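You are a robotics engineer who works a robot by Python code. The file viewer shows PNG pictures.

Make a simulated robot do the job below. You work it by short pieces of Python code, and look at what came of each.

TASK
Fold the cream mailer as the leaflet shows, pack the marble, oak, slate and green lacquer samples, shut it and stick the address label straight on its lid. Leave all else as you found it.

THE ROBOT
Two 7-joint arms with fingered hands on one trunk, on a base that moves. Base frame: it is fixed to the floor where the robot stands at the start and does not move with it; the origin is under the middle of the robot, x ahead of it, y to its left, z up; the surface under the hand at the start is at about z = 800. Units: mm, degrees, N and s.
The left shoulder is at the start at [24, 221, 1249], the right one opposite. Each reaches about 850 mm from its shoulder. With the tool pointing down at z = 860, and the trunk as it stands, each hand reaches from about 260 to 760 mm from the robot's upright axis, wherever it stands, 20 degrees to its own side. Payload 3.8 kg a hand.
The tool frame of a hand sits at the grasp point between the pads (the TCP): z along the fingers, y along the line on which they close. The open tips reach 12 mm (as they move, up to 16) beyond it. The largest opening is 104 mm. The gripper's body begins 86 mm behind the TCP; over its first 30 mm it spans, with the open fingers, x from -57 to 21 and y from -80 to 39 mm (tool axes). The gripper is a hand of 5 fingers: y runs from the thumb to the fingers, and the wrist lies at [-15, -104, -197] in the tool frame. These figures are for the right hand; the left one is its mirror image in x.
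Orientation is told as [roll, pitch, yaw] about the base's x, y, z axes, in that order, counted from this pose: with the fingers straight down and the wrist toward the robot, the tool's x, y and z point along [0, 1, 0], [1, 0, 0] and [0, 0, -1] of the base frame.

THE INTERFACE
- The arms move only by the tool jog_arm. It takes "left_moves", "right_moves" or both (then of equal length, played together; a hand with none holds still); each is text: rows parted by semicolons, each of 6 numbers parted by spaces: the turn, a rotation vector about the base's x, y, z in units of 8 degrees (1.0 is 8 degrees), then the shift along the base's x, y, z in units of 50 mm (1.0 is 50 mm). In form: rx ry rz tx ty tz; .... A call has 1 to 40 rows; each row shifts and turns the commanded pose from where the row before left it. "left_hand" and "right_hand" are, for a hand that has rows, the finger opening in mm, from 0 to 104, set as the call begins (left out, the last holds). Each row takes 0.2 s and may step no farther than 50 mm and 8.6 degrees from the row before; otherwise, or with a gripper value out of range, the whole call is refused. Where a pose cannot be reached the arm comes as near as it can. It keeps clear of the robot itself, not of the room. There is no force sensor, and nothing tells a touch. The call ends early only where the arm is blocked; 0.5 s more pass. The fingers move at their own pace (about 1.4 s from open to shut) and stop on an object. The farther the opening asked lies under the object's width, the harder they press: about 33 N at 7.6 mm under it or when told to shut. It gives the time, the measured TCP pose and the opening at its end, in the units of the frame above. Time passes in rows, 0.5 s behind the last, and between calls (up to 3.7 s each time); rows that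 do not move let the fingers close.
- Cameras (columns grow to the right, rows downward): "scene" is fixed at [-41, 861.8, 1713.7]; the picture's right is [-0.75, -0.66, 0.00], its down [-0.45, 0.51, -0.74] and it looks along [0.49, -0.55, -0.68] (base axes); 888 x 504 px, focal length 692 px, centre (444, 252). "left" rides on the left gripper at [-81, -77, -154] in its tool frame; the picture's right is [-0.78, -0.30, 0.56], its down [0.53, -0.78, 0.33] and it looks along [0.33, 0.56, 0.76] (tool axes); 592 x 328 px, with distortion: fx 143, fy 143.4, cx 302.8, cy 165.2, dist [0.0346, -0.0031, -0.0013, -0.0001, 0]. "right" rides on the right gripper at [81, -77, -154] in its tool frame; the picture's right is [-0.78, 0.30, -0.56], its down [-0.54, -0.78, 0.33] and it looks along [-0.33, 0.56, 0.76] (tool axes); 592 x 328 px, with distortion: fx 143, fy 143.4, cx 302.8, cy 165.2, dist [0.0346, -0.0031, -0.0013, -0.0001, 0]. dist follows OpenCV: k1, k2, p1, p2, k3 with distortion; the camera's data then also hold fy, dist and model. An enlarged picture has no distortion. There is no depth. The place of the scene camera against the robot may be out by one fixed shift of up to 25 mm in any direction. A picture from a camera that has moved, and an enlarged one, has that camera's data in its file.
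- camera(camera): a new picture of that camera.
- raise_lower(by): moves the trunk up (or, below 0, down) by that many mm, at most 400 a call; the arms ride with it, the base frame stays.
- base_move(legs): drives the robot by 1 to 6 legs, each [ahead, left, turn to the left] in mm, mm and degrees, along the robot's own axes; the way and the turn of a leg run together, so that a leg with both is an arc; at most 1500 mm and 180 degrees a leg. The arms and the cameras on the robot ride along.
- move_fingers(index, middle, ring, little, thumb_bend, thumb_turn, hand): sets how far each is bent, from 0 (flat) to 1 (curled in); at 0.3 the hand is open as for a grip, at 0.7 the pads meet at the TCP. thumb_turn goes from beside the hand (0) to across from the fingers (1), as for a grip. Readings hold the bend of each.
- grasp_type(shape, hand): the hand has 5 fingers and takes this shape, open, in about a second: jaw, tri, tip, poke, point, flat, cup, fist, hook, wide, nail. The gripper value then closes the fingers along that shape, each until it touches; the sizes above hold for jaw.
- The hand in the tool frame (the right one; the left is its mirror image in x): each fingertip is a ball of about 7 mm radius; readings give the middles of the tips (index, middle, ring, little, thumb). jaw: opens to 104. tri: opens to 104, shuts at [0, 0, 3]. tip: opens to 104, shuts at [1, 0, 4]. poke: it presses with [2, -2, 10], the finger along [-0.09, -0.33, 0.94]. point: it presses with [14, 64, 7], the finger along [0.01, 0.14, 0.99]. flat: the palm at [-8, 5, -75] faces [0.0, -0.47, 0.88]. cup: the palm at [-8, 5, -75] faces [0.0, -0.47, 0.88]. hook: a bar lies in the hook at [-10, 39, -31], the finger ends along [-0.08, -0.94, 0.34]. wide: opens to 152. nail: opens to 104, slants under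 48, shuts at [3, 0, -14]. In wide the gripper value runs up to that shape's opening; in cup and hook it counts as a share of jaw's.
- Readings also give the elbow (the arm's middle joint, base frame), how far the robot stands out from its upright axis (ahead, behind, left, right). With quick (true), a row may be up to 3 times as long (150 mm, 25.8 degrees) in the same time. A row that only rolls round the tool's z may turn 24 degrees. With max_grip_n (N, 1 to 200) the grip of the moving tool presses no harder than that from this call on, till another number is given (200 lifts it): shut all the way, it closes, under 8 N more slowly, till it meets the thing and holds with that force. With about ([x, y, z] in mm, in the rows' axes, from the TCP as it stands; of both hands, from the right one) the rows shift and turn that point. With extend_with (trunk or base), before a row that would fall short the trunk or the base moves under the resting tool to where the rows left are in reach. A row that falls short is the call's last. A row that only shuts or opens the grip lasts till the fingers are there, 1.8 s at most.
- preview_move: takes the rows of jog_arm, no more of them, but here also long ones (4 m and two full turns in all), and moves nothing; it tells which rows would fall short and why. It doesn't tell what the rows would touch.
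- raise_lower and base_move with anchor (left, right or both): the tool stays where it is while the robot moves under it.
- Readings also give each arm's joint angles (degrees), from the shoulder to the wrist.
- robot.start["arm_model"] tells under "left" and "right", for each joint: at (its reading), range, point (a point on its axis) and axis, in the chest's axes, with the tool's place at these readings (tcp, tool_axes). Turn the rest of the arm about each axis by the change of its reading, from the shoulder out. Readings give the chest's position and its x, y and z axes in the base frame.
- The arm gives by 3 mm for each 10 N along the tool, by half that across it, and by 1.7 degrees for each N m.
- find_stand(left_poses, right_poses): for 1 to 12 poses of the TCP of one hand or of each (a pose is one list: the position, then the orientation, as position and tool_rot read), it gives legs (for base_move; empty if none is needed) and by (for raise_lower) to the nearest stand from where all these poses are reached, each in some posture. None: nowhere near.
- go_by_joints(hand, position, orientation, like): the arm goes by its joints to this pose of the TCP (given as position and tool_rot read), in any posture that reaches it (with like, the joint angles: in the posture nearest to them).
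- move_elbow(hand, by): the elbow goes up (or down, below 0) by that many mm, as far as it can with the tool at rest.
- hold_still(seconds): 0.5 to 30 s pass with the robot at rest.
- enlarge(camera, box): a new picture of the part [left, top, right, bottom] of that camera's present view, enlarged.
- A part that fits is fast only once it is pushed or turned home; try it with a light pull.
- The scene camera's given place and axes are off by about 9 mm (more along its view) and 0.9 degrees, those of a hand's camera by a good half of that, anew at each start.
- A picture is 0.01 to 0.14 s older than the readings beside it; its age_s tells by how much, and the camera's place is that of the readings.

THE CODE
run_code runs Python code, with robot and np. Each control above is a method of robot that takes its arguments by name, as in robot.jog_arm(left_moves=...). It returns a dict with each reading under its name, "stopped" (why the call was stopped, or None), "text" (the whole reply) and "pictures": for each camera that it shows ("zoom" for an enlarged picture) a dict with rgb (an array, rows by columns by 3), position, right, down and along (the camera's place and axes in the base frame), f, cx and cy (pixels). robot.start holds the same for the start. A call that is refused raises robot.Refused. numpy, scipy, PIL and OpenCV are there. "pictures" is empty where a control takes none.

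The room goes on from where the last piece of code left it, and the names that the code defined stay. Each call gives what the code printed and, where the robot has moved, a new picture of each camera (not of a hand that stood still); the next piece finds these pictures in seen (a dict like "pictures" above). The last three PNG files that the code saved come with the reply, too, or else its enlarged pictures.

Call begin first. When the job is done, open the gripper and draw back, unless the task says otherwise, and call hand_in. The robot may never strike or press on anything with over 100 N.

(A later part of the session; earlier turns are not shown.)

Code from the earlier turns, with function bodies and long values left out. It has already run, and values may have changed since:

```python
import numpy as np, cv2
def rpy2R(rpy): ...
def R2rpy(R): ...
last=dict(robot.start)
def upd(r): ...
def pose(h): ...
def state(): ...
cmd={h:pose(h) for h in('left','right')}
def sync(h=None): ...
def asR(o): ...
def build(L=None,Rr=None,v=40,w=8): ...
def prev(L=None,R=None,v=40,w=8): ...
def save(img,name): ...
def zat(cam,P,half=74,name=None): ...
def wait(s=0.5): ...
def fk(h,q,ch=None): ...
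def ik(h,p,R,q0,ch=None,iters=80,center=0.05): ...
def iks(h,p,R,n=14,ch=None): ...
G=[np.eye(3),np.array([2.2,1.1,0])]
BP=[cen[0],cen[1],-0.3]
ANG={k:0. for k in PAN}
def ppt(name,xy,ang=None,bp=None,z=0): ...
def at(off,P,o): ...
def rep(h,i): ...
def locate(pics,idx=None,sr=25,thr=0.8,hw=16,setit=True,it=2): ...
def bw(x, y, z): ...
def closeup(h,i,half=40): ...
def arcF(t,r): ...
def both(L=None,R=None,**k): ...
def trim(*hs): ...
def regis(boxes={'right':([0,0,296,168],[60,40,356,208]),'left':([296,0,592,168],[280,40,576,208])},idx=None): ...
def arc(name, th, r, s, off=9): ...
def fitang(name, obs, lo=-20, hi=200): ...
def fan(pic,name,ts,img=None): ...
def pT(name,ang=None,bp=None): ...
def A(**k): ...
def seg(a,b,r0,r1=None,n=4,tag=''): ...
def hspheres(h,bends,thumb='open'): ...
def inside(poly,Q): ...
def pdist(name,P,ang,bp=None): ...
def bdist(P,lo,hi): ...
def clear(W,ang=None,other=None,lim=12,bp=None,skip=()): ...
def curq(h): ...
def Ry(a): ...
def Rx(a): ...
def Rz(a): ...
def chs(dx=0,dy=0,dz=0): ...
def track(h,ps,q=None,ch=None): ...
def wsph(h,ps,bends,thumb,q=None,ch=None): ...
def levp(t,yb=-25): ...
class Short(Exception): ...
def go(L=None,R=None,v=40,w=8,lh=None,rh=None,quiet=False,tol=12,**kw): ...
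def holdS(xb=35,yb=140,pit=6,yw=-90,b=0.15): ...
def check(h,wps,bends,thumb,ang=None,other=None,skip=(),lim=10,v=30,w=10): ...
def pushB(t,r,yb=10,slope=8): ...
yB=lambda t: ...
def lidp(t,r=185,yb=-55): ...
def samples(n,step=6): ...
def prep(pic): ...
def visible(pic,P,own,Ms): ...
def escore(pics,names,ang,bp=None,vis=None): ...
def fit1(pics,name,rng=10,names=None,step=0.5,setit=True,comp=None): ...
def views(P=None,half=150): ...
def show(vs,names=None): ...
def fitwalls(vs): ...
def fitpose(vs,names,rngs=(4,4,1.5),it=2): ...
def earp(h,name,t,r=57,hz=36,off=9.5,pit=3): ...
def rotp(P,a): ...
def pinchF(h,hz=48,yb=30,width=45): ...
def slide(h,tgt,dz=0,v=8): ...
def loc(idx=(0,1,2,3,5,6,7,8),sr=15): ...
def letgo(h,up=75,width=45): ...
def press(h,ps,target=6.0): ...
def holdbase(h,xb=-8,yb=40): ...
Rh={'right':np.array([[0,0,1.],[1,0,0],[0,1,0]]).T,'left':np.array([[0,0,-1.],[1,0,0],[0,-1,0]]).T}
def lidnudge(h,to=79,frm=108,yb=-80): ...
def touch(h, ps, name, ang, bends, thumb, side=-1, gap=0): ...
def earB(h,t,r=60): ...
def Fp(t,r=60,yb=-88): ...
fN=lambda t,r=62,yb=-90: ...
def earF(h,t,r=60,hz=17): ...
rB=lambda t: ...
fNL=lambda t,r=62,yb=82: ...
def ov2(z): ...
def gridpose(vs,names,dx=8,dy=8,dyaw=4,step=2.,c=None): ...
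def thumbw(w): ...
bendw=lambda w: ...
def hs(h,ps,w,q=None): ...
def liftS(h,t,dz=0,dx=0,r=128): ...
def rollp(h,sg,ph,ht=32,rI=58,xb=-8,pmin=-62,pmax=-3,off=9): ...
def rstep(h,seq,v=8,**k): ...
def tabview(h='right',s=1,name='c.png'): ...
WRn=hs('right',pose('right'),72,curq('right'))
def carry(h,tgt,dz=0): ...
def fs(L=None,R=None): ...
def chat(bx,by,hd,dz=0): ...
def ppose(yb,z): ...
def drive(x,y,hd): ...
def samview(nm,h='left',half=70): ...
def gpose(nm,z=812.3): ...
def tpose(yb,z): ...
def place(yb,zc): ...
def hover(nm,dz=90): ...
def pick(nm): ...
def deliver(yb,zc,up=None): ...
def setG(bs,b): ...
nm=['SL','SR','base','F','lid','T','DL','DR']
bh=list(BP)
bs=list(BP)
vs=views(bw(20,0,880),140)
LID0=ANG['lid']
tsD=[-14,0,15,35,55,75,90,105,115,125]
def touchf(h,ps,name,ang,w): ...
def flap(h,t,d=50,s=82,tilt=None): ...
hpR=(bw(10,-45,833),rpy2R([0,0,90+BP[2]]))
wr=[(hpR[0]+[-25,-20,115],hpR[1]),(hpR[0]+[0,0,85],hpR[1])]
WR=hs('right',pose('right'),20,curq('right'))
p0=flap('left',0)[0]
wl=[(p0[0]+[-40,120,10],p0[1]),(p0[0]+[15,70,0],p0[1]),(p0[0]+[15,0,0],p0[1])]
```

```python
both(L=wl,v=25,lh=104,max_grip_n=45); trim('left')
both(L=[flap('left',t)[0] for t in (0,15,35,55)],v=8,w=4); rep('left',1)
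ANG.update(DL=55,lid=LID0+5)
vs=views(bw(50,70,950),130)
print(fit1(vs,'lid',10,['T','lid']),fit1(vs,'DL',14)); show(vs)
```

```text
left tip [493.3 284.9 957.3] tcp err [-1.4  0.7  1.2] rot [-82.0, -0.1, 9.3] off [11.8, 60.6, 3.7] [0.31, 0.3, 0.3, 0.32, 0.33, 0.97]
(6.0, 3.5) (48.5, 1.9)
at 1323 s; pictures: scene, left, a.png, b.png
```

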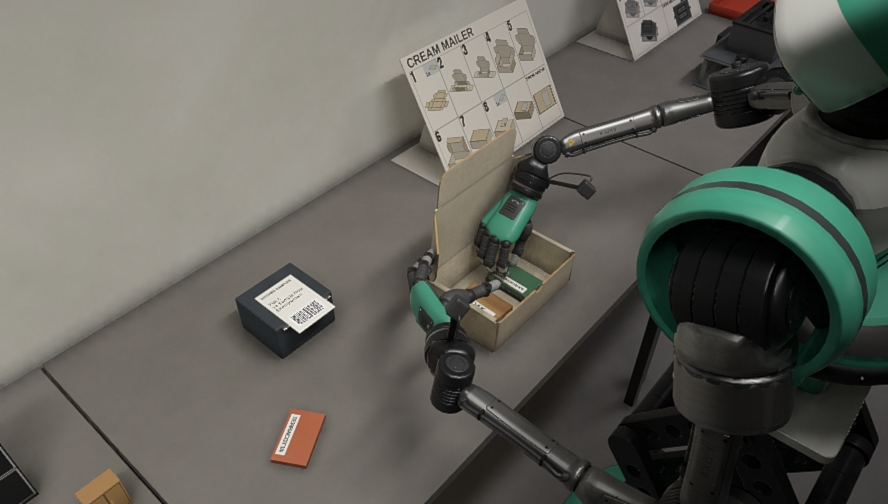

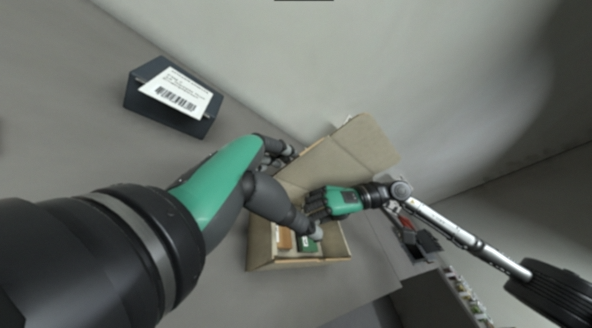

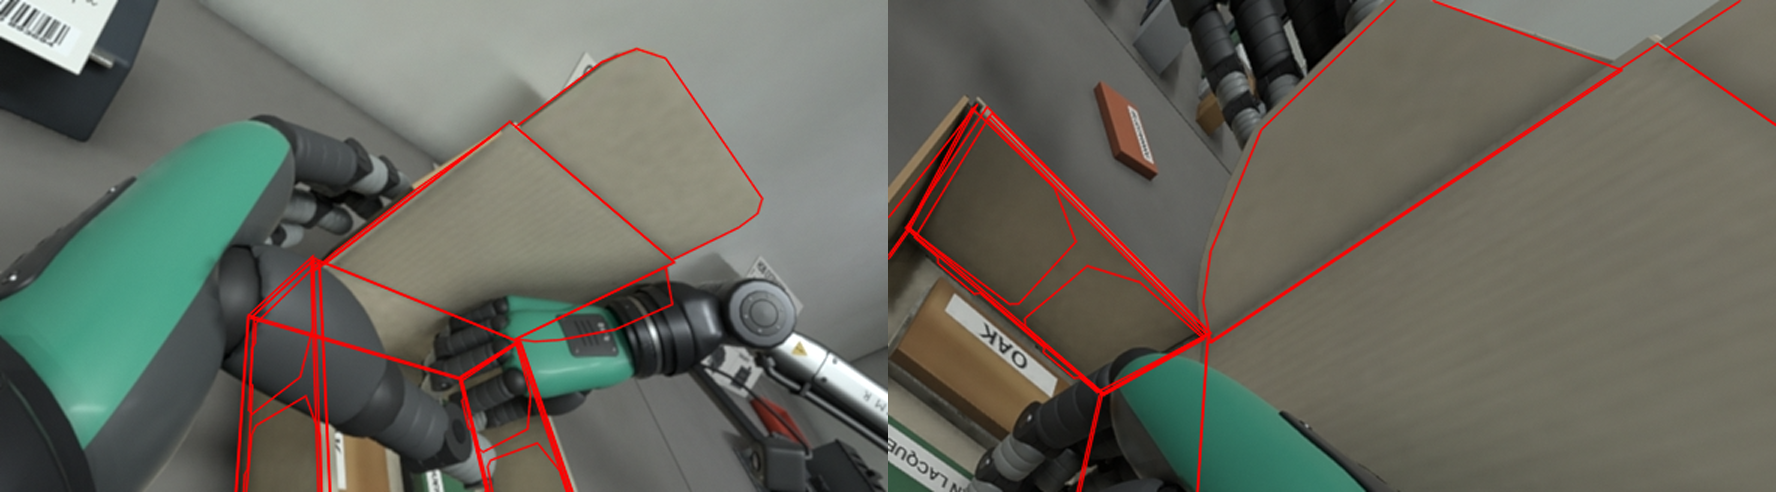

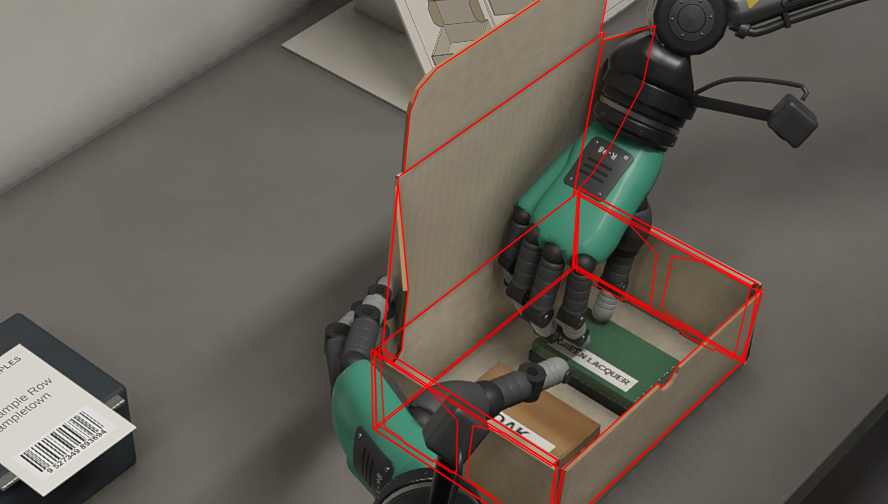

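```python
both(L=[flap('left',t)[0] for t in (68,80,92,105)],v=8,w=4); rep('left',1)
ANG.update(DL=103,lid=LID0-2)
vs=views(bw(50,70,950),130)
print(fit1(vs,'lid',10,['T','lid','DR']),fit1(vs,'DL',14)); show(vs)
```

```text
left tip [488.2 245.2 963.3] tcp err [-2.5  1.3  0.6] rot [-82.0, 0.3, 25.6] off [11.4, 58.7, 4.0] [0.36, 0.3, 0.3, 0.32, 0.3, 0.97]
(1.5, 2.9) (108.0, 1.2)
at 1325 s; pictures: scene, left, a.png, b.png
```

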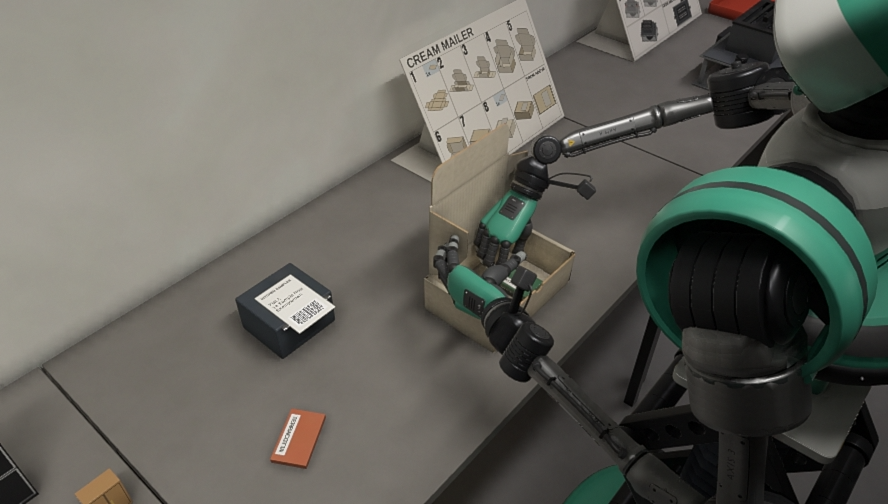

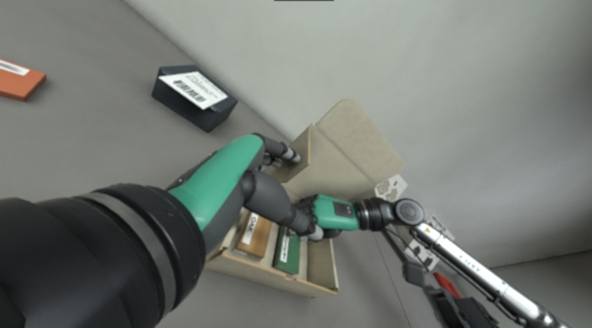

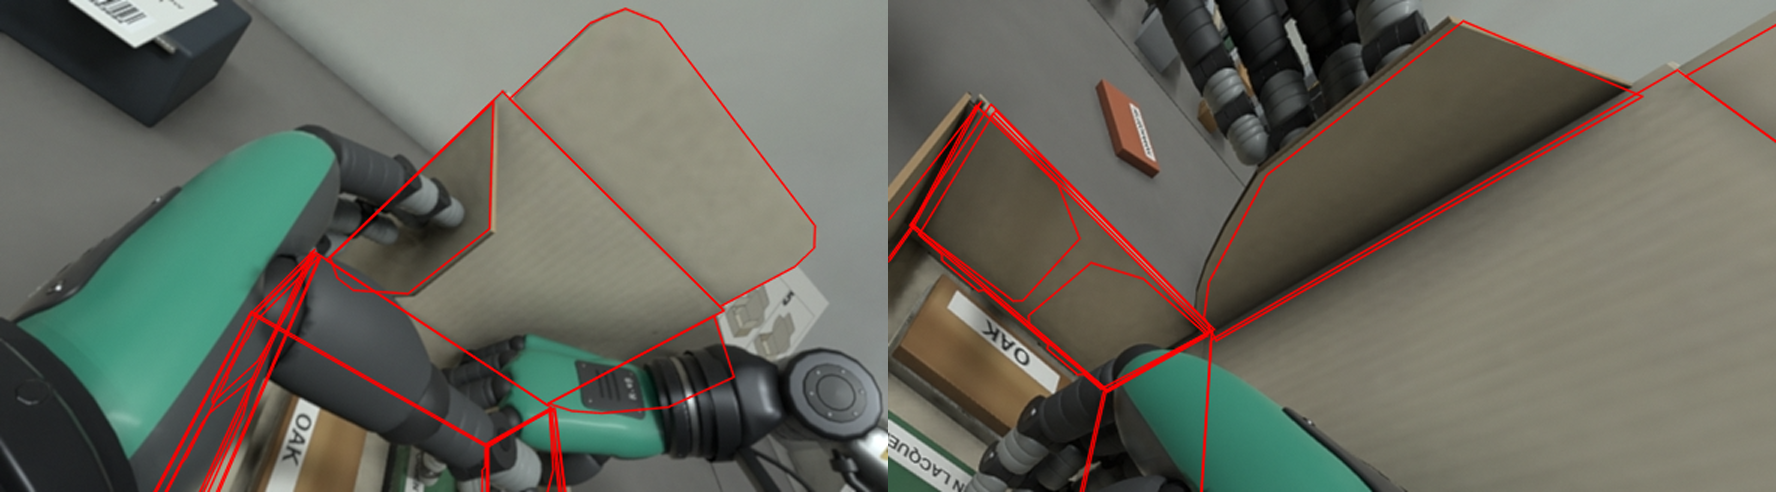

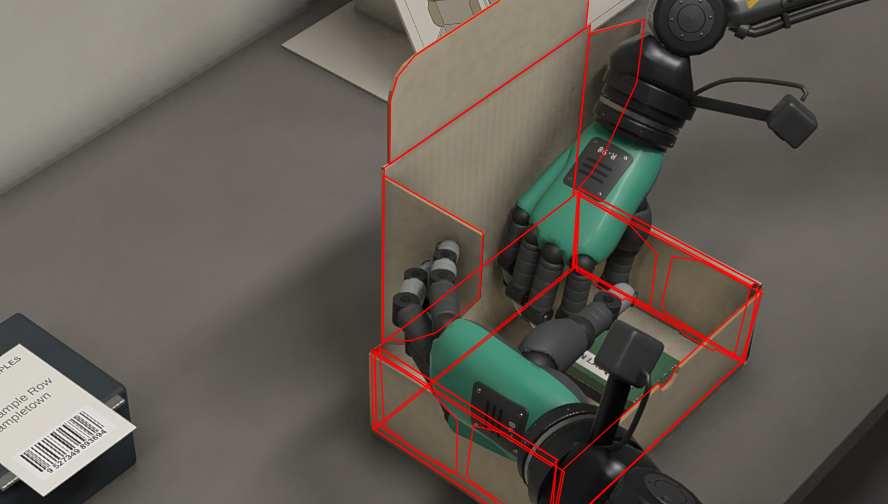

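```python
both(L=[flap('left',113,tilt=-4)[0],flap('left',121,tilt=-6)[0]],v=8,w=4); rep('left',1)
ANG.update(DL=123,lid=LID0-2)
vs=views(bw(50,70,950),130)
print(fit1(vs,'lid',10,['T','lid','DR']),fit1(vs,'DL',10))
both(L=[flap('left',t,tilt=0)[0] for t in (110,95,80,66)],v=10,w=5)
ANG.update(DL=87,lid=LID0)
vs=views(bw(50,70,950),130)
print(fit1(vs,'lid',10,['T','lid','DR']),fit1(vs,'DL',14)); show(vs)
```

```text
left tip [494.5 232.7 965.4] tcp err [-2.4  2.6  1.2] rot [-82.6, 0.0, 30.8] off [11.4, 58.7, 4.0] [0.36, 0.3, 0.3, 0.31, 0.3, 0.97]
(-1.5, 2.1) (123.0, 1.3)
(-1.0, 3.2) (82.5, 1.4)
at 1329 s; pictures: scene, left, a.png, b.png
```

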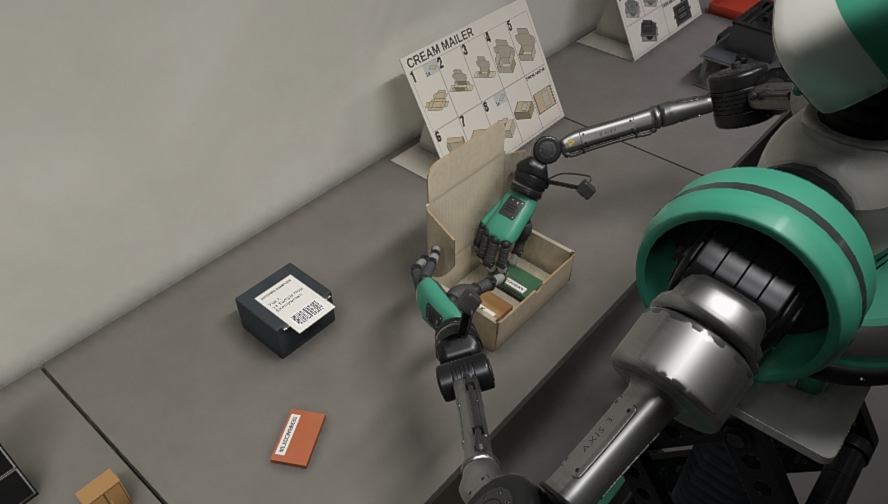

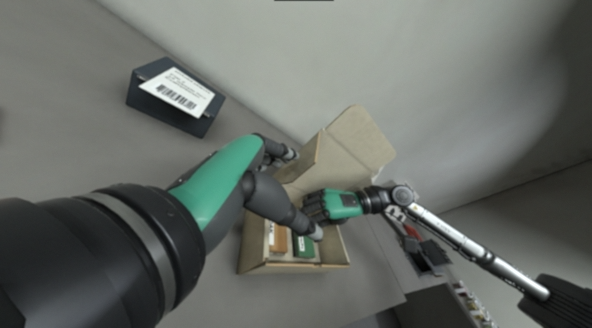

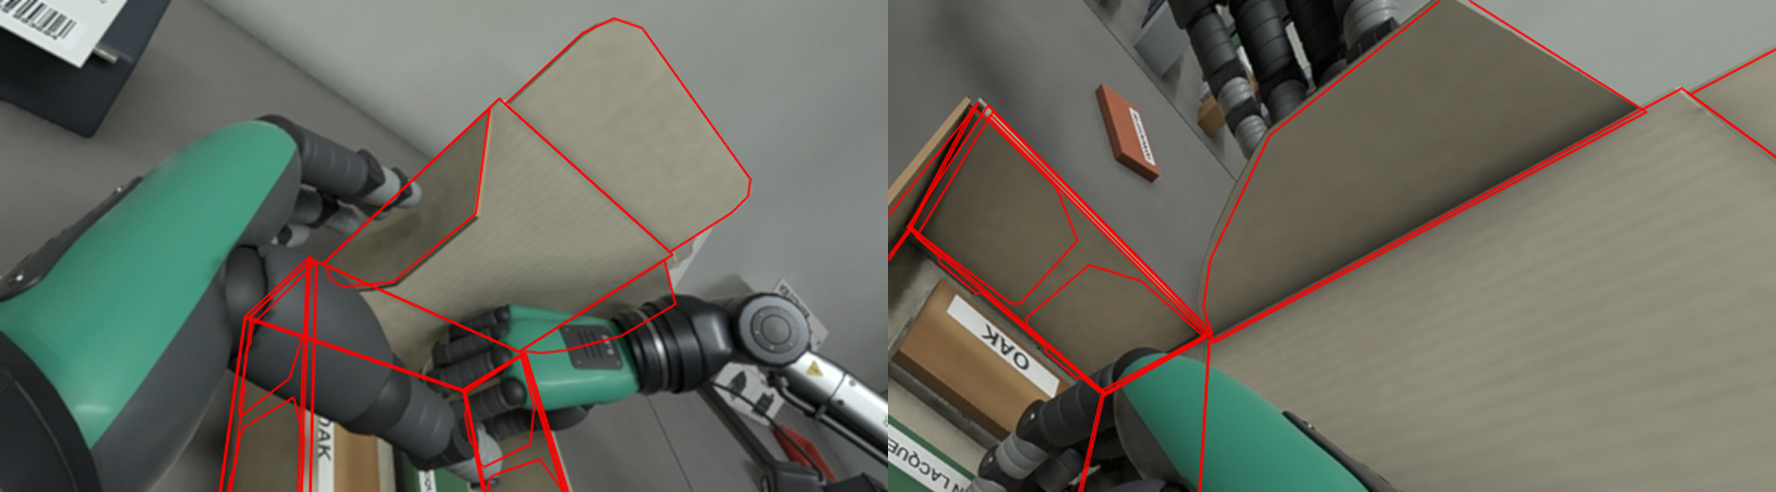

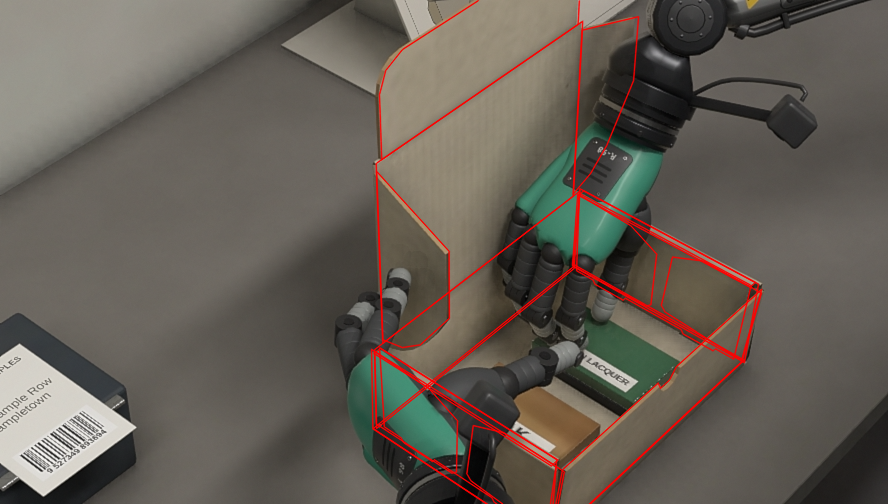

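```python
both(L=[flap('left',t,tilt=th)[0] for t,th in ((80,0),(95,0),(110,-3),(121,-6),(128.5,-7))],v=8,w=4); rep('left',1)
ANG.update(DL=130,lid=LID0-2)
vs=views(bw(50,70,950),130)
print(fit1(vs,'lid',10,['T','lid','DR']),fit1(vs,'DL',10))
both(L=[flap('left',t,tilt=th)[0] for t,th in ((120,-4),(108,0),(95,0),(80,0),(70,0))],v=10,w=5)
ANG.update(DL=88,lid=LID0)
vs=views(bw(50,70,950),130)
print(fit1(vs,'lid',10,['T','lid','DR']),fit1(vs,'DL',10)); show(vs)
z=zat('scene',bw(60,100,890),half=45); save(z['rgb'],'c.png')
```

```text
left tip [502.5 226.4 965.5] tcp err [-0.   0.3  0.3] rot [-82.2, -0.2, 32.4] off [10.9, 61.0, 3.5] [0.31, 0.29, 0.3, 0.31, 0.3, 0.97]
(-7.0, 2.8) (133.5, 1.1)
(-1.5, 3.3) (89.5, 1.4)
at 1334 s; pictures: scene, left, a.png, b.png, c.png
```

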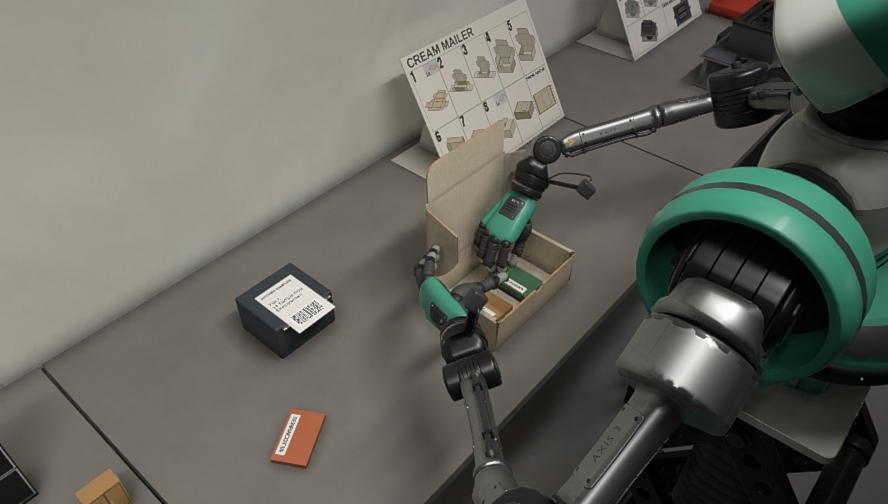

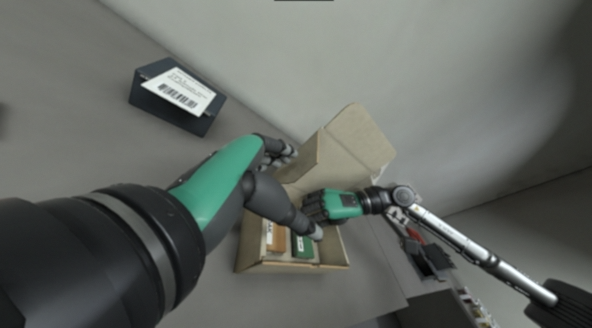

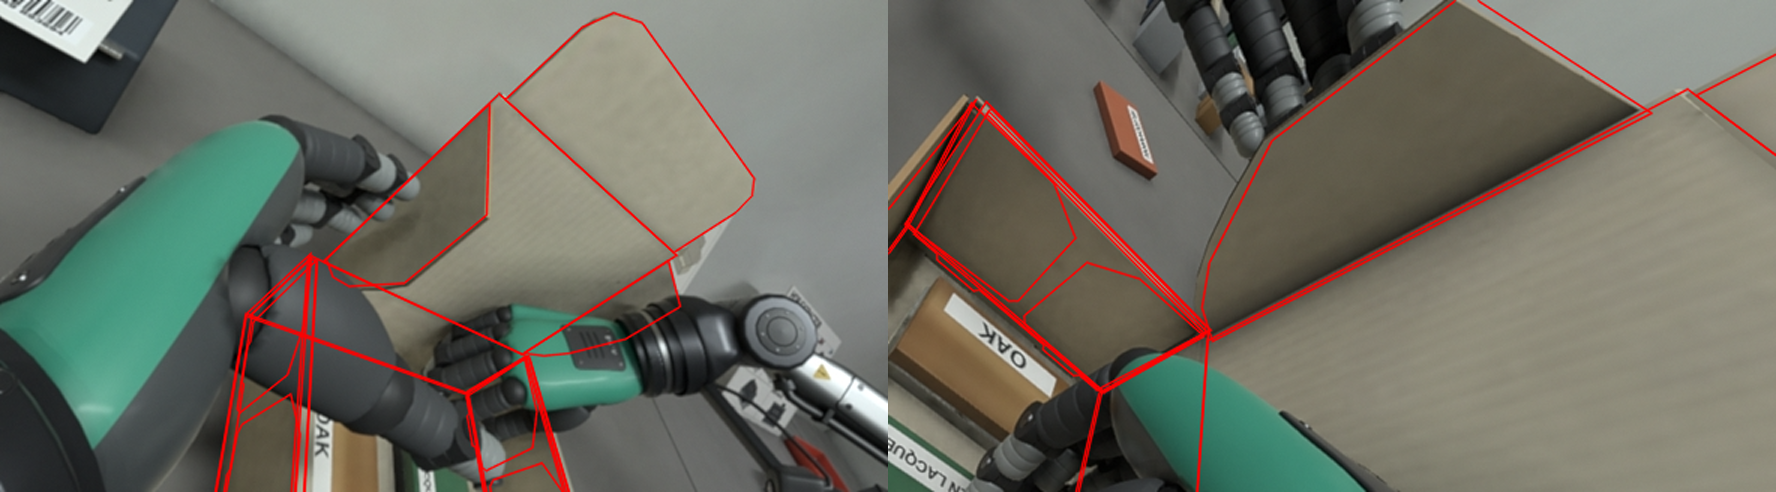

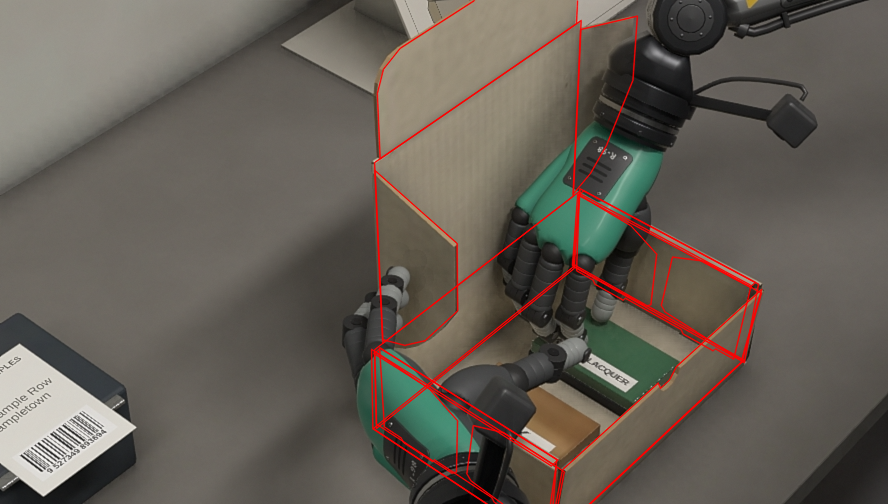

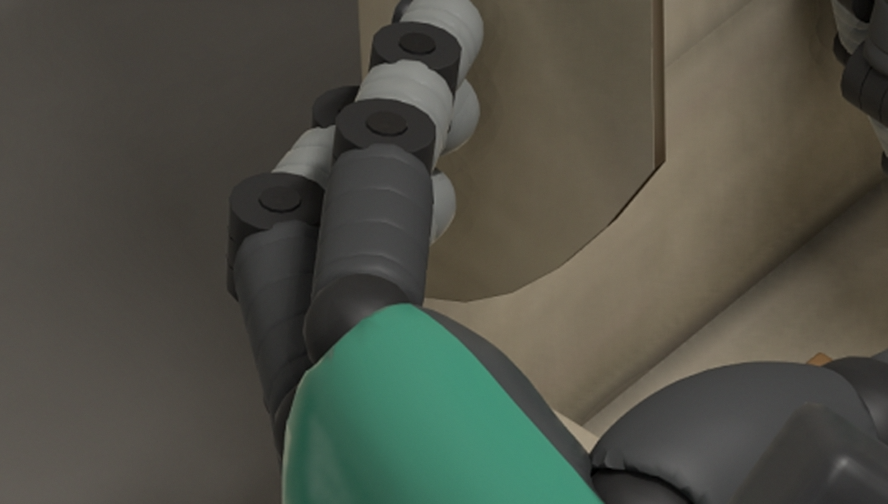

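```python
ANG.update(DL=89.5,lid=-1.5); LID0=-1.5
def mind(W,k,a):
    n,P,r=W; d=pdist(k,P,a,None)-r; i=d.argmin(); return d[i],n[i],P[i]
res=[]
for yaw in (-35,-45,-55,-65):
  for lean in (0,6,12):
    for xb in (5,10,15,20):
      for yb in (30,36):
        R=Rz(BP[2])@Ry(lean)@rpy2R([0,0,yaw]); ps=(bw(xb,yb,834),R); W=hs('left',ps,4)
        dDL=mind(W,'DL',ANG)[0]; dB=mind(W,'B',ANG)[0]; dl=mind(W,'lid',ANG); dDR=mind(W,'DR',A(DR=133))[0]
        tl=next((t for t in range(0,31) if mind(W,'lid',A(lid=LID0+t))[0]<0),31)
        c=mind(W,'lid',A(lid=LID0+tl))
        if dDL>3 and dB>4 and dl[0]>1: res.append((tl,yaw,lean,xb,yb,round(dDL),round(dB),round(dl[0]),round(dDR),c[1],round(c[2][2]-878),np.round(ps[0][2]+(R@np.array([[-6,9,4],[11,9,4],[27,10,0],[0,-10,3]]).T)[2],1)))
for r_ in sorted(res,key=lambda x:x[0])[:14]: print(r_)
```

```text
(7, -35, 0, 15, 30, 5, 10, 4, 58, 'palm', 40, array([830., 830., 834., 831.]))
(13, -35, 0, 10, 30, 8, 15, 9, 58, 'palm', 40, array([830., 830., 834., 831.]))
(13, -35, 0, 10, 36, 3, 15, 9, 64, 'palm', 40, array([830., 830., 834., 831.]))
(16, -45, 0, 5, 30, 3, 17, 12, 57, 'palm', 40, array([830., 830., 834., 831.]))
(19, -35, 0, 5, 30, 11, 20, 14, 59, 'palm', 40, array([830., 830., 834., 831.]))
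(19, -35, 0, 5, 36, 6, 20, 14, 64, 'palm', 40, array([830., 830., 834., 831.]))
at 1334 s; pictures: none, as the robot has not moved
```

```python
p,R=cmd['left']; pr,Rr_=cmd['right']
both(R=[(pr+[0,0,14],None)],v=6)
both(L=[(p+[-10,70,0],None),(bw(-85,200,965),[0,-10,-45])],R=[(pr+[-15,0,95],None),(bw(-60,-220,975),[0,-20,70])],v=25,lh=4,rh=104)
hpL=(bw(14,32,833),rpy2R([0,0,-35+BP[2]]))
wl=[(bw(-60,60,930),hpL[1]),(bw(-25,32,905),hpL[1]),(bw(0,32,860),hpL[1]),(hpL[0]+[0,0,12],hpL[1])]
WRn=hs('right',pose('right'),104,curq('right'))
check('left',wl,bendw(4),thumbw(4),other=WRn,lim=8); prev(L=wl)
both(L=wl[:3],v=20); trim('left')
vs=views(bw(30,20,900),150); show(vs); state()
```

```text
right at [405.7 -47.1 965.3] [ -0.6 -16.4  73.3] err [10.7 27.3 -9.7] [-3.6  0.6  3.1] w 98.9
Traceback (most recent call last):
  File "code179", line 3, in <module>
    both(L=[(p+[-10,70,0],None),(bw(-85,200,965),[0,-10,-45])],R=[(pr+[-15,0,95],None),(bw(-60,-220,975),[0,-20,70])],v=25,lh=4,rh=104)
    ~~~~^^^^^^^^^^^^^^^^^^^^^^^^^^^^^^^^^^^^^^^^^^^^^^^^^^^^^^^^^^^^^^^^^^^^^^^^^^^^^^^^^^^^^^^^^^^^^^^^^^^^^^^^^^^^^^^^^^^^^^^^^^^^^^^
  File "code32", line 2, in both
    def both(L=None,R=None,**k): return go(L=L,R=R,quiet=True,**k)
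                                        ~~^^^^^^^^^^^^^^^^^^^^^^^^
  File "code45", line 27, in go
    raise Short('stopped=%s | %s'%(r['stopped'],r['text'][:300]))
Short: stopped=None | time_s: 1338.9
left_position: [381.9, 343.5, 964.4]
left_tool_rot: [-16.8, -15.4, -33.3]
left_grip_width: 12.1
left_shape: jaw
left_bend: [0.68, 0.67, 0.66, 0.44, 0.62, 1.0]
left_fingertips: [[-5.2, 8.7, 4.5], [10.8, 10.6, 4.2], [27.2, 12.2, -0.1], [42.9, 42.9, -12.5], [0.6, -18.4, 3.1]]
left_joint
at 1339 s; pictures: scene, right, left
```

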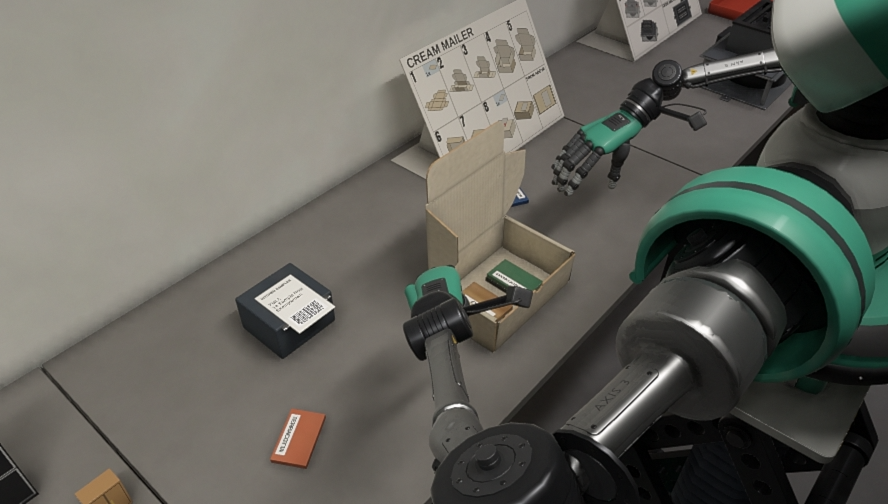

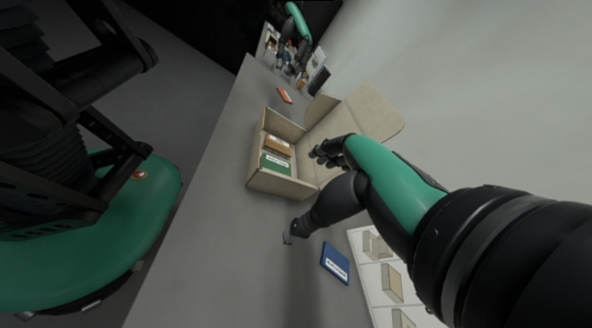

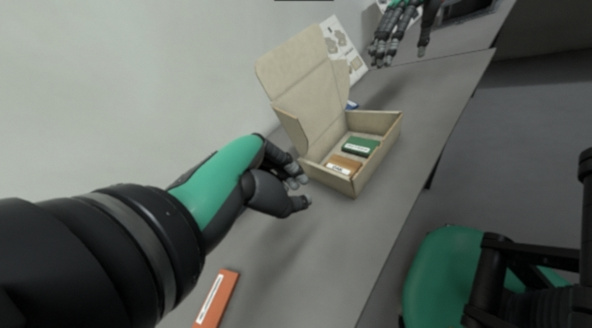

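```python
print([l for l in last['text'].split('\n') if 'short' in l or 'reach' in l]); state()
wait(1.0)
vs=views(bw(30,20,900),130); fitpose(vs,['SL','SR','base','F'],rngs=(4,4,1.5)); print(fit1(vs,'lid',6,['T','lid','DR']),fit1(vs,'DL',8),fit1(vs,'F',5)); show(vs)
hpL=(bw(14,32,833),rpy2R([0,0,-35+BP[2]]))
print([(np.round(q).astype(int).tolist(),round(m)) for q,m,_ in iks('left',*hpL)[:4]])
print([(np.round(q).astype(int).tolist(),round(m)) for q,m,_ in iks('left',bw(-60,60,930),hpL[1])[:4]])
```

```text
['left hand out of reach, approached as far as the arm can: row 14 (row 14: joint 7 at its end (1 is at the shoulder); short by 2.0 mm and 3.0 degrees)']
left [381.9, 343.5, 964.4] [-16.8, -15.4, -33.3] w 12.1 jaw J [37.6, 89.7, -67.0, 128.9, -86.7, 12.9, 172.4] el [62.4, 669.0, 1258.2]
right [405.7, -47.1, 965.3] [-0.6, -16.4, 73.3] w 98.9 jaw J [47.2, 81.1, -67.9, 113.8, -52.5, 39.0, 108.1] el [99.8, -348.9, 1228.8]
t 1338.9 base [19.4, 155.5, 0.3] chest [-1.1, 154.5, 1273.7] stopped None
pose [454.6 145.8  -0. ]
(-2.0, 2.0) (89.5, 1.3) (85.5, 1.5)
[([50, 36, -81, 99, 31, -48, 39], 45), ([15, 16, -36, 99, 19, -63, 2], 39), ([68, 36, -103, 99, -147, 41, -125], 17)]
[([75, 51, -101, 127, -145, 54, -122], 17), ([8, 24, -32, 127, 21, -80, 9], 17), ([-66, 147, 39, 127, 29, -37, 94], 0)]
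at 1340 s; pictures: scene, left, a.png, b.png
```

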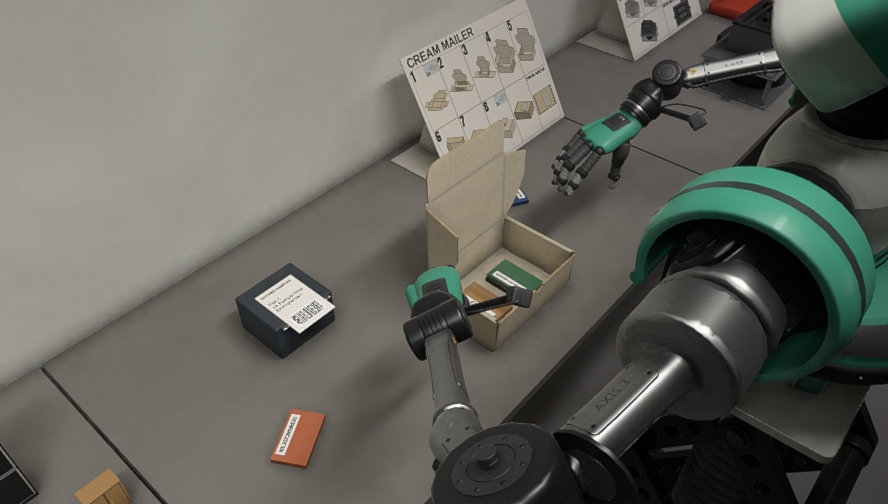

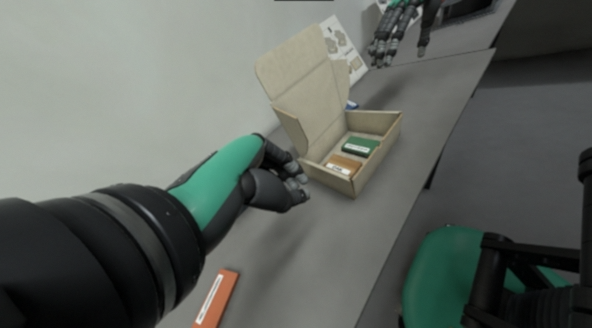

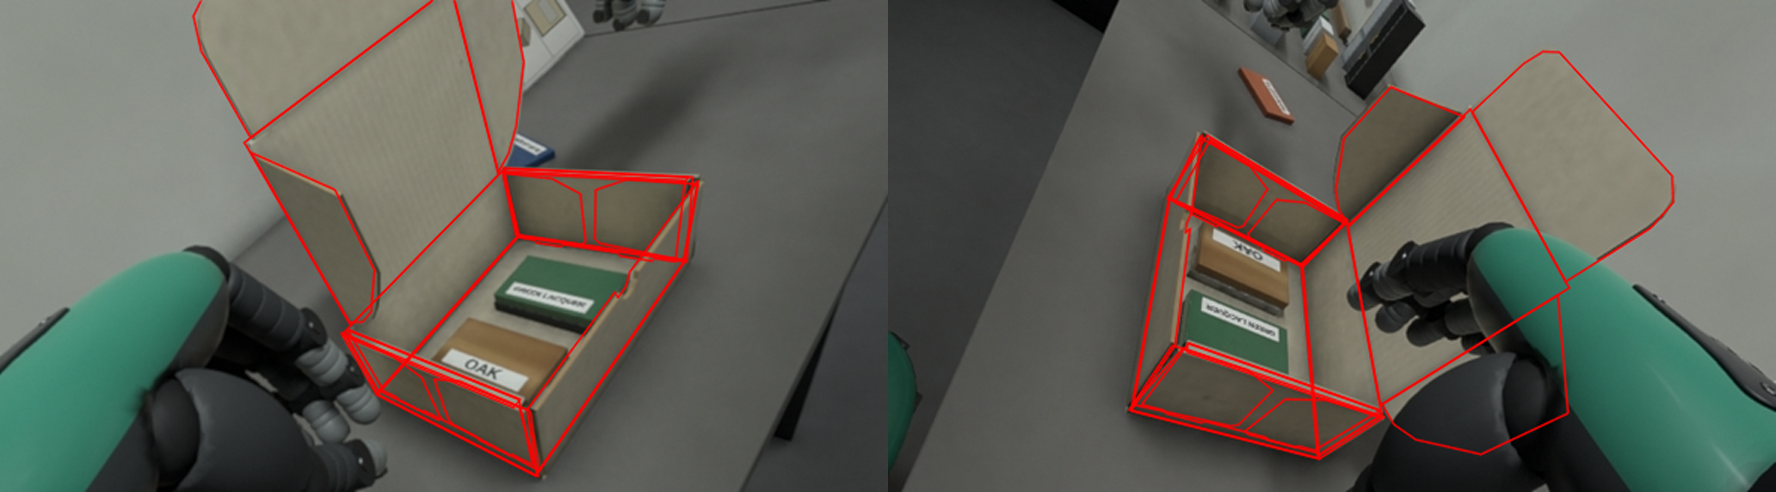

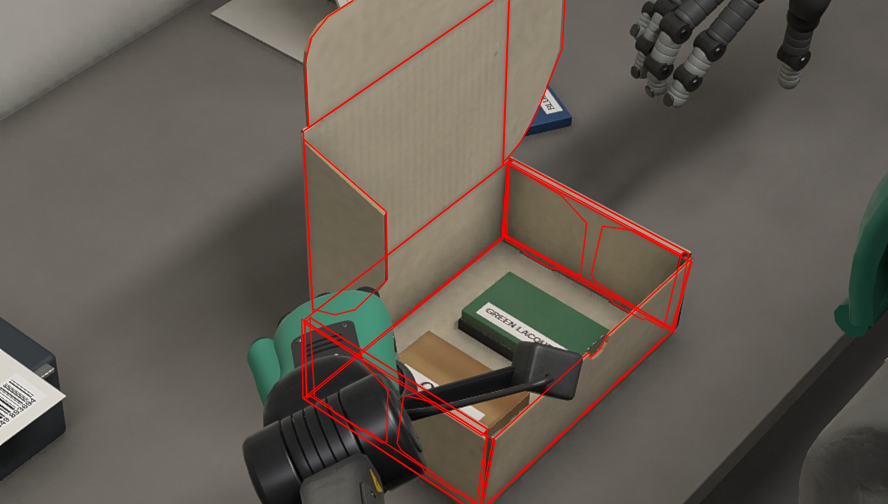

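```python
wl=[([370,380,985],[-16,-25,-60]),([330,540,1040],[-10,-30,-65])]
prev(L=wl); both(L=wl,v=30); state()
def byj(h,p,o,like):
    r=upd(robot.go_by_joints(hand=h,position=[float(x) for x in p],orientation=[float(x) for x in o],like=[float(x) for x in like])); sync(h); print(r['stopped'],last[h+'_joint angles'],last[h+'_position'])
sol=iks('left',np.array([370,520,1010.]),asR([0,-10,-45]),n=25)
for q,m,el in sol: print(np.round(q),round(m),np.round(el))
```

```text
every row is in reach
left fingertips at the last pose, as now bent (base frame): [[327.0, 530.0, 1044.0], [343.0, 535.0, 1041.0], [358.0, 542.0, 1043.0], [372.0, 552.0, 1052.0], [325.0, 547.0, 1034.0]]
left [328.0, 541.4, 1041.6] [-9.9, -29.9, -64.8] w 4.1 jaw J [39.3, 105.0, -68.2, 97.9, -6.2, 71.3, 72.8] el [13.3, 665.1, 1321.1]
right [405.7, -46.7, 965.1] [-0.5, -16.4, 73.4] w 98.9 jaw J [47.3, 81.0, -67.9, 113.8, -52.6, 39.1, 108.2] el [100.9, -348.4, 1229.7]
t 1342.6 base [19.4, 155.5, 0.2] chest [-1.1, 154.7, 1273.7] stopped None
[-29.  49.  38. 120. -88.  72. 135.] 24 [ -36.  608. 1108.]
[-24.  44.  37. 120.  88. -77. -45.] 24 [ -28.  593. 1086.]
[ 44. 111. -67. 120. -36.  31. 109.] 24 [  -7.  659. 1338.]
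[ 15. 118. -48. 120.  -6.  26.  84.] 24 [  28.  644. 1393.]
[ 119.   -6.  126.  120.  -78.  -91. -155.] 17 [ 305.  372. 1393.]
[127.   1. 131. 120.  96.  82.  24.] 16 [ 286.  402. 1426.]
[-51.  62.  48. 120. 105. -55. -47.] 15 [ -45.  645. 1188.]
[  -9.  134.  -38.  120. -139.  -32. -134.] 13 [  96.  599. 1455.]
at 1343 s; pictures: scene, left
```

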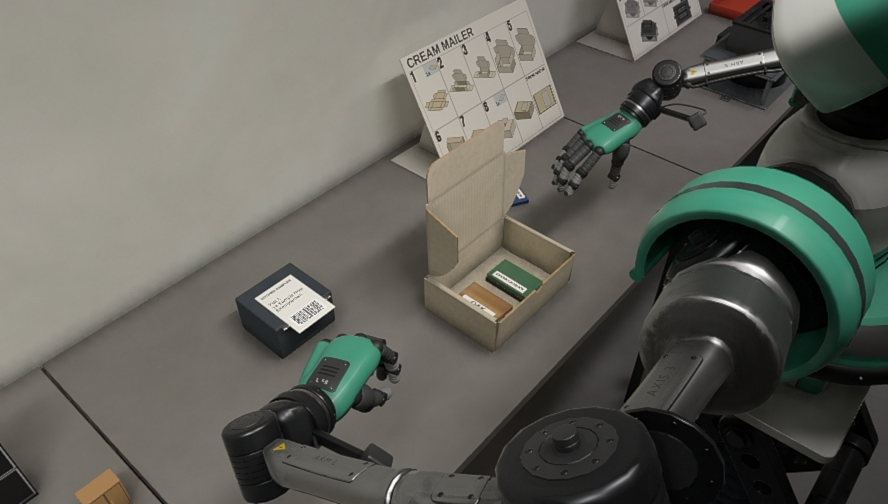

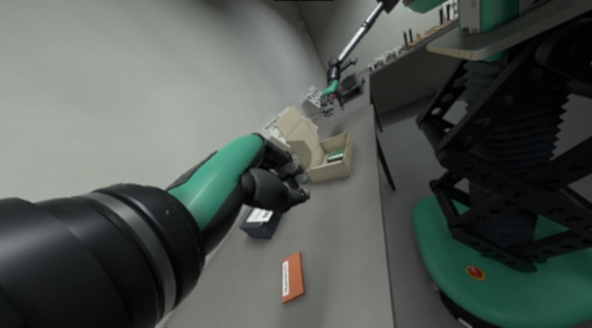

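```python
def jpath(h,p,o,like,w=4,other=None):
    q1,e,m,_=ik(h,np.array(p,float),asR(o),like); q0=curq(h); print('target',np.round(q1),round(e),round(m))
    for f in np.linspace(0,1,9):
        q=q0+(q1-q0)*f; P,Rt,_,_=fk(h,q); print(np.round(P),clear(hs(h,(P,Rt),w,q),other=other,lim=60))
    return q1
q1=jpath('left',[350,470,1000],[0,-15,-30],[5,45,-15,125,50,-65,0])
```

```text
target [-29.  24.  37. 137.  70. -72. -33.] 0 7
[ 328.  541. 1041.] 
[ 425.  458. 1054.] 
[ 494.  396. 1081.] 
[ 536.  368. 1104.] 
[ 554.  371. 1108.] 
[ 544.  393. 1092.] 
[ 506.  421. 1062.] 
[ 440.  449. 1028.] 
[ 350.  470. 1000.]
at 1343 s; pictures: none, as the robot has not moved
```

```python
q0=curq('left'); wl=[]
for j6 in (50,25,5,-15,-35):
    q=q0.copy(); q[5]=j6; P,Rt,pts,_=fk('left',q); print(j6,np.round(P),np.round(R2rpy(Rt)),np.round(pts[5]),clear(hs('left',(P,Rt),4,q),lim=60)); wl.append((P,Rt))
wl2=wl+[([380,430,975],[0,-5,-25]),(bw(-85,170,950),[0,0,-30]),(bw(-60,60,930),hpL[1]),(bw(-25,32,905),hpL[1]),(bw(0,32,860),hpL[1])]
for q,e,m in track('left',build(wl2,None,30,8)['left'])[::3]: print(np.round(q),round(e),round(m))
check('left',wl2,bendw(4),thumbw(4),lim=10,other=hs('right',pose('right'),104,curq('right'))); prev(L=wl2)
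```

```text
50 [ 389.  587. 1013.] [  1. -23. -52.] [ 293.  730. 1155.] 
25 [ 441.  666. 1000.] [ 14. -17. -36.] [ 293.  730. 1155.] 
5 [ 459.  740. 1006.] [ 26. -16. -22.] [ 293.  730. 1155.] 
-15 [ 456.  813. 1026.] [ 37. -17.  -9.] [ 293.  730. 1155.] 
-35 [ 430.  878. 1058.] [ 49. -20.   4.] [ 293.  730. 1155.] 
[ 38. 105. -67.  97.  -6.  65.  73.] 0 42
[ 35. 106. -65.  98.  -3.  44.  71.] 0 41
[ 33. 106. -63.  98.  -1.  25.  69.] 0 41
[ 36. 105. -66.  98.   5.   5.  63.] 0 42
[ 49. 104. -76.  98.   0. -15.  64.] 0 43
[ 47. 104. -74.  98.  -5. -35.  70.] 0 43
[ 42. 111. -70. 111.   4. -32.  66.] 0 33
[ 39. 114. -67. 121.  14. -28.  62.] 0 23
[ 36. 115. -64. 128.  25. -25.  55.] 0 16
[ 32. 112. -59. 133.  37. -24.  48.] 0 11
[ 27. 105. -53. 136.  48. -25.  40.] 0 8
[ 25.  88. -48. 138.  46. -40.  38.] 0 6
[ 28.  65. -52. 136.  38. -60.  36.] 0 8
[ 35.  46. -60. 127.  32. -67.  35.] 0 17
[ 38.  37. -64. 111.  30. -61.  32.] 0 33
every row is in reach
left fingertips at the last pose, as now bent (base frame): [[457.0, 169.0, 857.0], [467.0, 182.0, 857.0], [477.0, 195.0, 861.0], [487.0, 207.0, 873.0], [445.0, 184.0, 858.0]]
at 1343 s; pictures: scene
```

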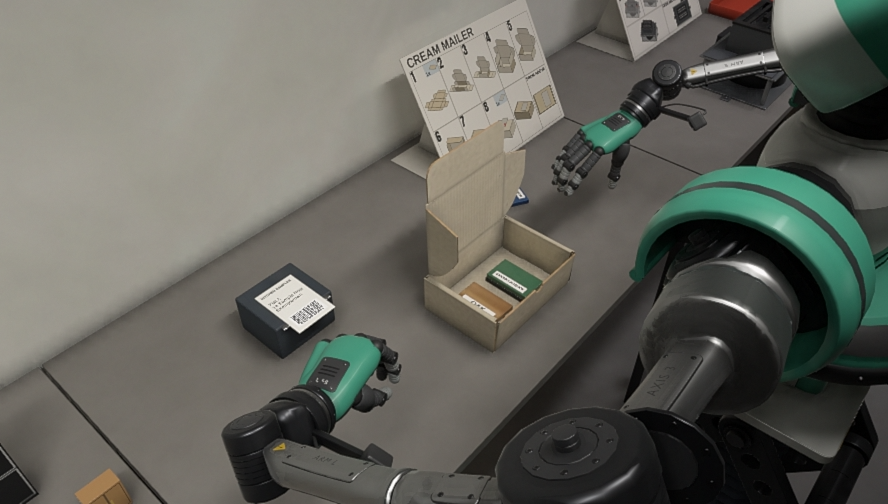

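```python
offs=[(5,-15,0),(20,-55,0),(40,-105,0),(55,-160,0),(70,-215,-10)]
wl=[(P+o,Rt) for (P,Rt),o in zip(wl,offs)]
wl2=wl+[([400,440,980],[0,-5,-25]),(bw(-80,170,945),[0,0,-30])]
print([np.round(q) for q,e,m in track('left',build(wl2,None,30,8)['left'])[::4]])
check('left',wl2,bendw(4),thumbw(4),lim=30)
both(L=wl2,v=30,w=8); state()
wl3=[(bw(-60,60,925),hpL[1]),(bw(-25,32,905),hpL[1]),(bw(0,32,860),hpL[1])]
check('left',wl3,bendw(4),thumbw(4),lim=10); prev(L=wl3)
```

```text
[array([ 38., 105., -67.,  98.,  -6.,  64.,  73.]), array([ 33., 105., -62., 103.,  -5.,  32.,  74.]), array([ 10., 106., -40., 109.,  -9.,  -4.,  82.]), array([ -4.,  97., -19., 115.,   8., -43.,  60.]), array([  1.,  82., -16., 121.,   3., -69.,  48.]), array([  5., 104., -27., 132.,  25., -44.,  60.]), array([  2., 105., -28., 132.,  55., -21.,  38.]), array([  7.,  72., -28., 137.,  44., -54.,  29.])]
left [373.4, 315.7, 948.1] [0.1, 0.1, -30.3] w 4.1 jaw J [-46.7, 130.8, 16.7, 137.1, 21.6, -29.8, 92.4] el [201.4, 592.9, 1385.2]
right [405.9, -44.8, 966.0] [-0.5, -16.3, 73.4] w 98.9 jaw J [47.3, 81.0, -67.9, 113.8, -52.6, 39.1, 108.3] el [100.9, -348.4, 1229.7]
t 1349.3 base [19.4, 155.5, 0.2] chest [-1.2, 155.0, 1273.8] stopped None
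   2 / 8 [389.6 233.3 930. ]  IK e=0 m=2 [-63.9 142.3  35.6 129.7  26.2 -36.4  93.6]
   3 / 8 [394.6 205.8 925. ]  IK e=11 m=0 [-66.  147.   38.8 126.6  27.6 -37.1  94.9]
   4 / 8 [412.1 191.8 915. ]  IK e=59 m=0 [-66.  147.   40.8 121.8  29.1 -36.1  94.1]
   5 / 8 [429.6 177.8 905. ]  IK e=105 m=0 [-66.  147.   42.3 117.3  30.5 -35.   93.4]
   6 / 8 [442.1 177.8 882.5]  IK e=145 m=0 [-66.  147.   40.7 113.5  26.8 -32.9  96.6]
   7 / 8 [454.6 177.7 860. ]  IK e=185 m=0 [-66.  147.   39.3 109.9  23.  -30.9 100.1]
left hand would fall short: row 2, 3 (row 2: joint 1, 2 at its end (1 is at the shoulder); short by 50.0 mm and 0.0 degrees; another posture of the arm reaches the last pose; with extend_with the robot looks for a place from which the rows are in reach)
left fingertips at the last pose, as now bent (base frame): [[457.0, 168.0, 858.0], [467.0, 182.0, 858.0], [477.0, 194.0, 862.0], [487.0, 207.0, 874.0], [445.0, 184.0, 859.0]]
at 1349 s; pictures: scene, left
```

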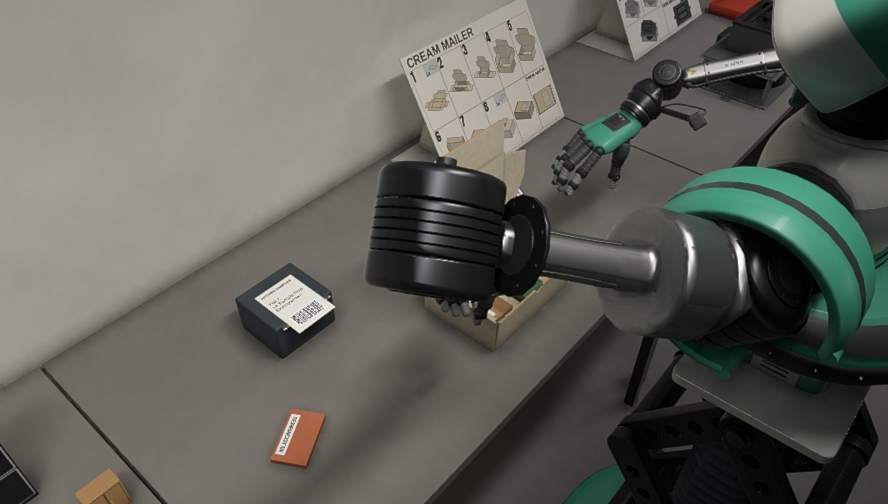

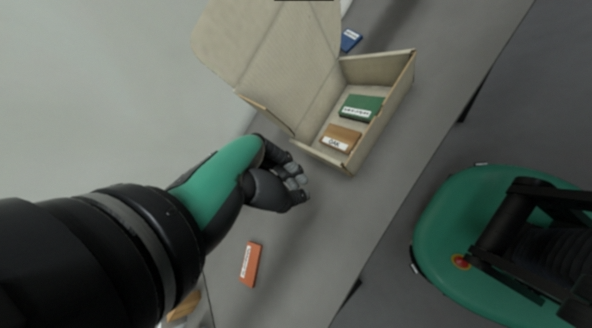

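```python
r=upd(robot.move_elbow(hand='left',by=-280)); print(r['stopped']); sync('left'); sync('right'); state()
check('left',wl3,bendw(4),thumbw(4),lim=10); prev(L=wl3)
```

```text
None
left [374.3, 317.0, 948.6] [0.1, 0.1, -30.3] w 4.1 jaw J [-63.5, 111.3, 38.0, 137.8, 37.5, -39.6, 61.4] el [158.5, 641.7, 1298.2]
right [406.3, -44.9, 966.2] [-0.6, -16.4, 73.4] w 98.9 jaw J [47.8, 81.7, -67.5, 114.6, -52.7, 39.4, 109.0] el [99.8, -350.6, 1225.9]
t 1350.6 base [19.5, 155.5, 0.3] chest [0.8, 155.2, 1269.2] stopped None
   3 / 8 [394.6 205.8 925. ]  IK e=1 m=0 [-66.  147.   39.3 127.4  28.6 -37.5  94. ]
   4 / 8 [412.1 191.8 915. ]  IK e=50 m=0 [-66.  147.   41.3 122.5  30.1 -36.5  93.2]
   5 / 8 [429.6 177.8 905. ]  IK e=96 m=0 [-66.  147.   42.8 117.9  31.4 -35.4  92.5]
   6 / 8 [442.1 177.8 882.5]  IK e=135 m=0 [-66.  147.   41.2 114.1  27.8 -33.3  95.6]
   7 / 8 [454.6 177.7 860. ]  IK e=175 m=0 [-66.  147.   39.8 110.5  24.  -31.3  99. ]
left hand would fall short: row 2, 3 (row 2: joint 1, 2 at its end (1 is at the shoulder); short by 49.0 mm and 0.0 degrees; another posture of the arm reaches the last pose; with extend_with the robot looks for a place from which the rows are in reach)
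left fingertips at the last pose, as now bent (base frame): [[457.0, 167.0, 854.0], [467.0, 181.0, 854.0], [477.0, 193.0, 858.0], [487.0, 206.0, 870.0], [445.0, 182.0, 855.0]]
at 1351 s; pictures: scene
```

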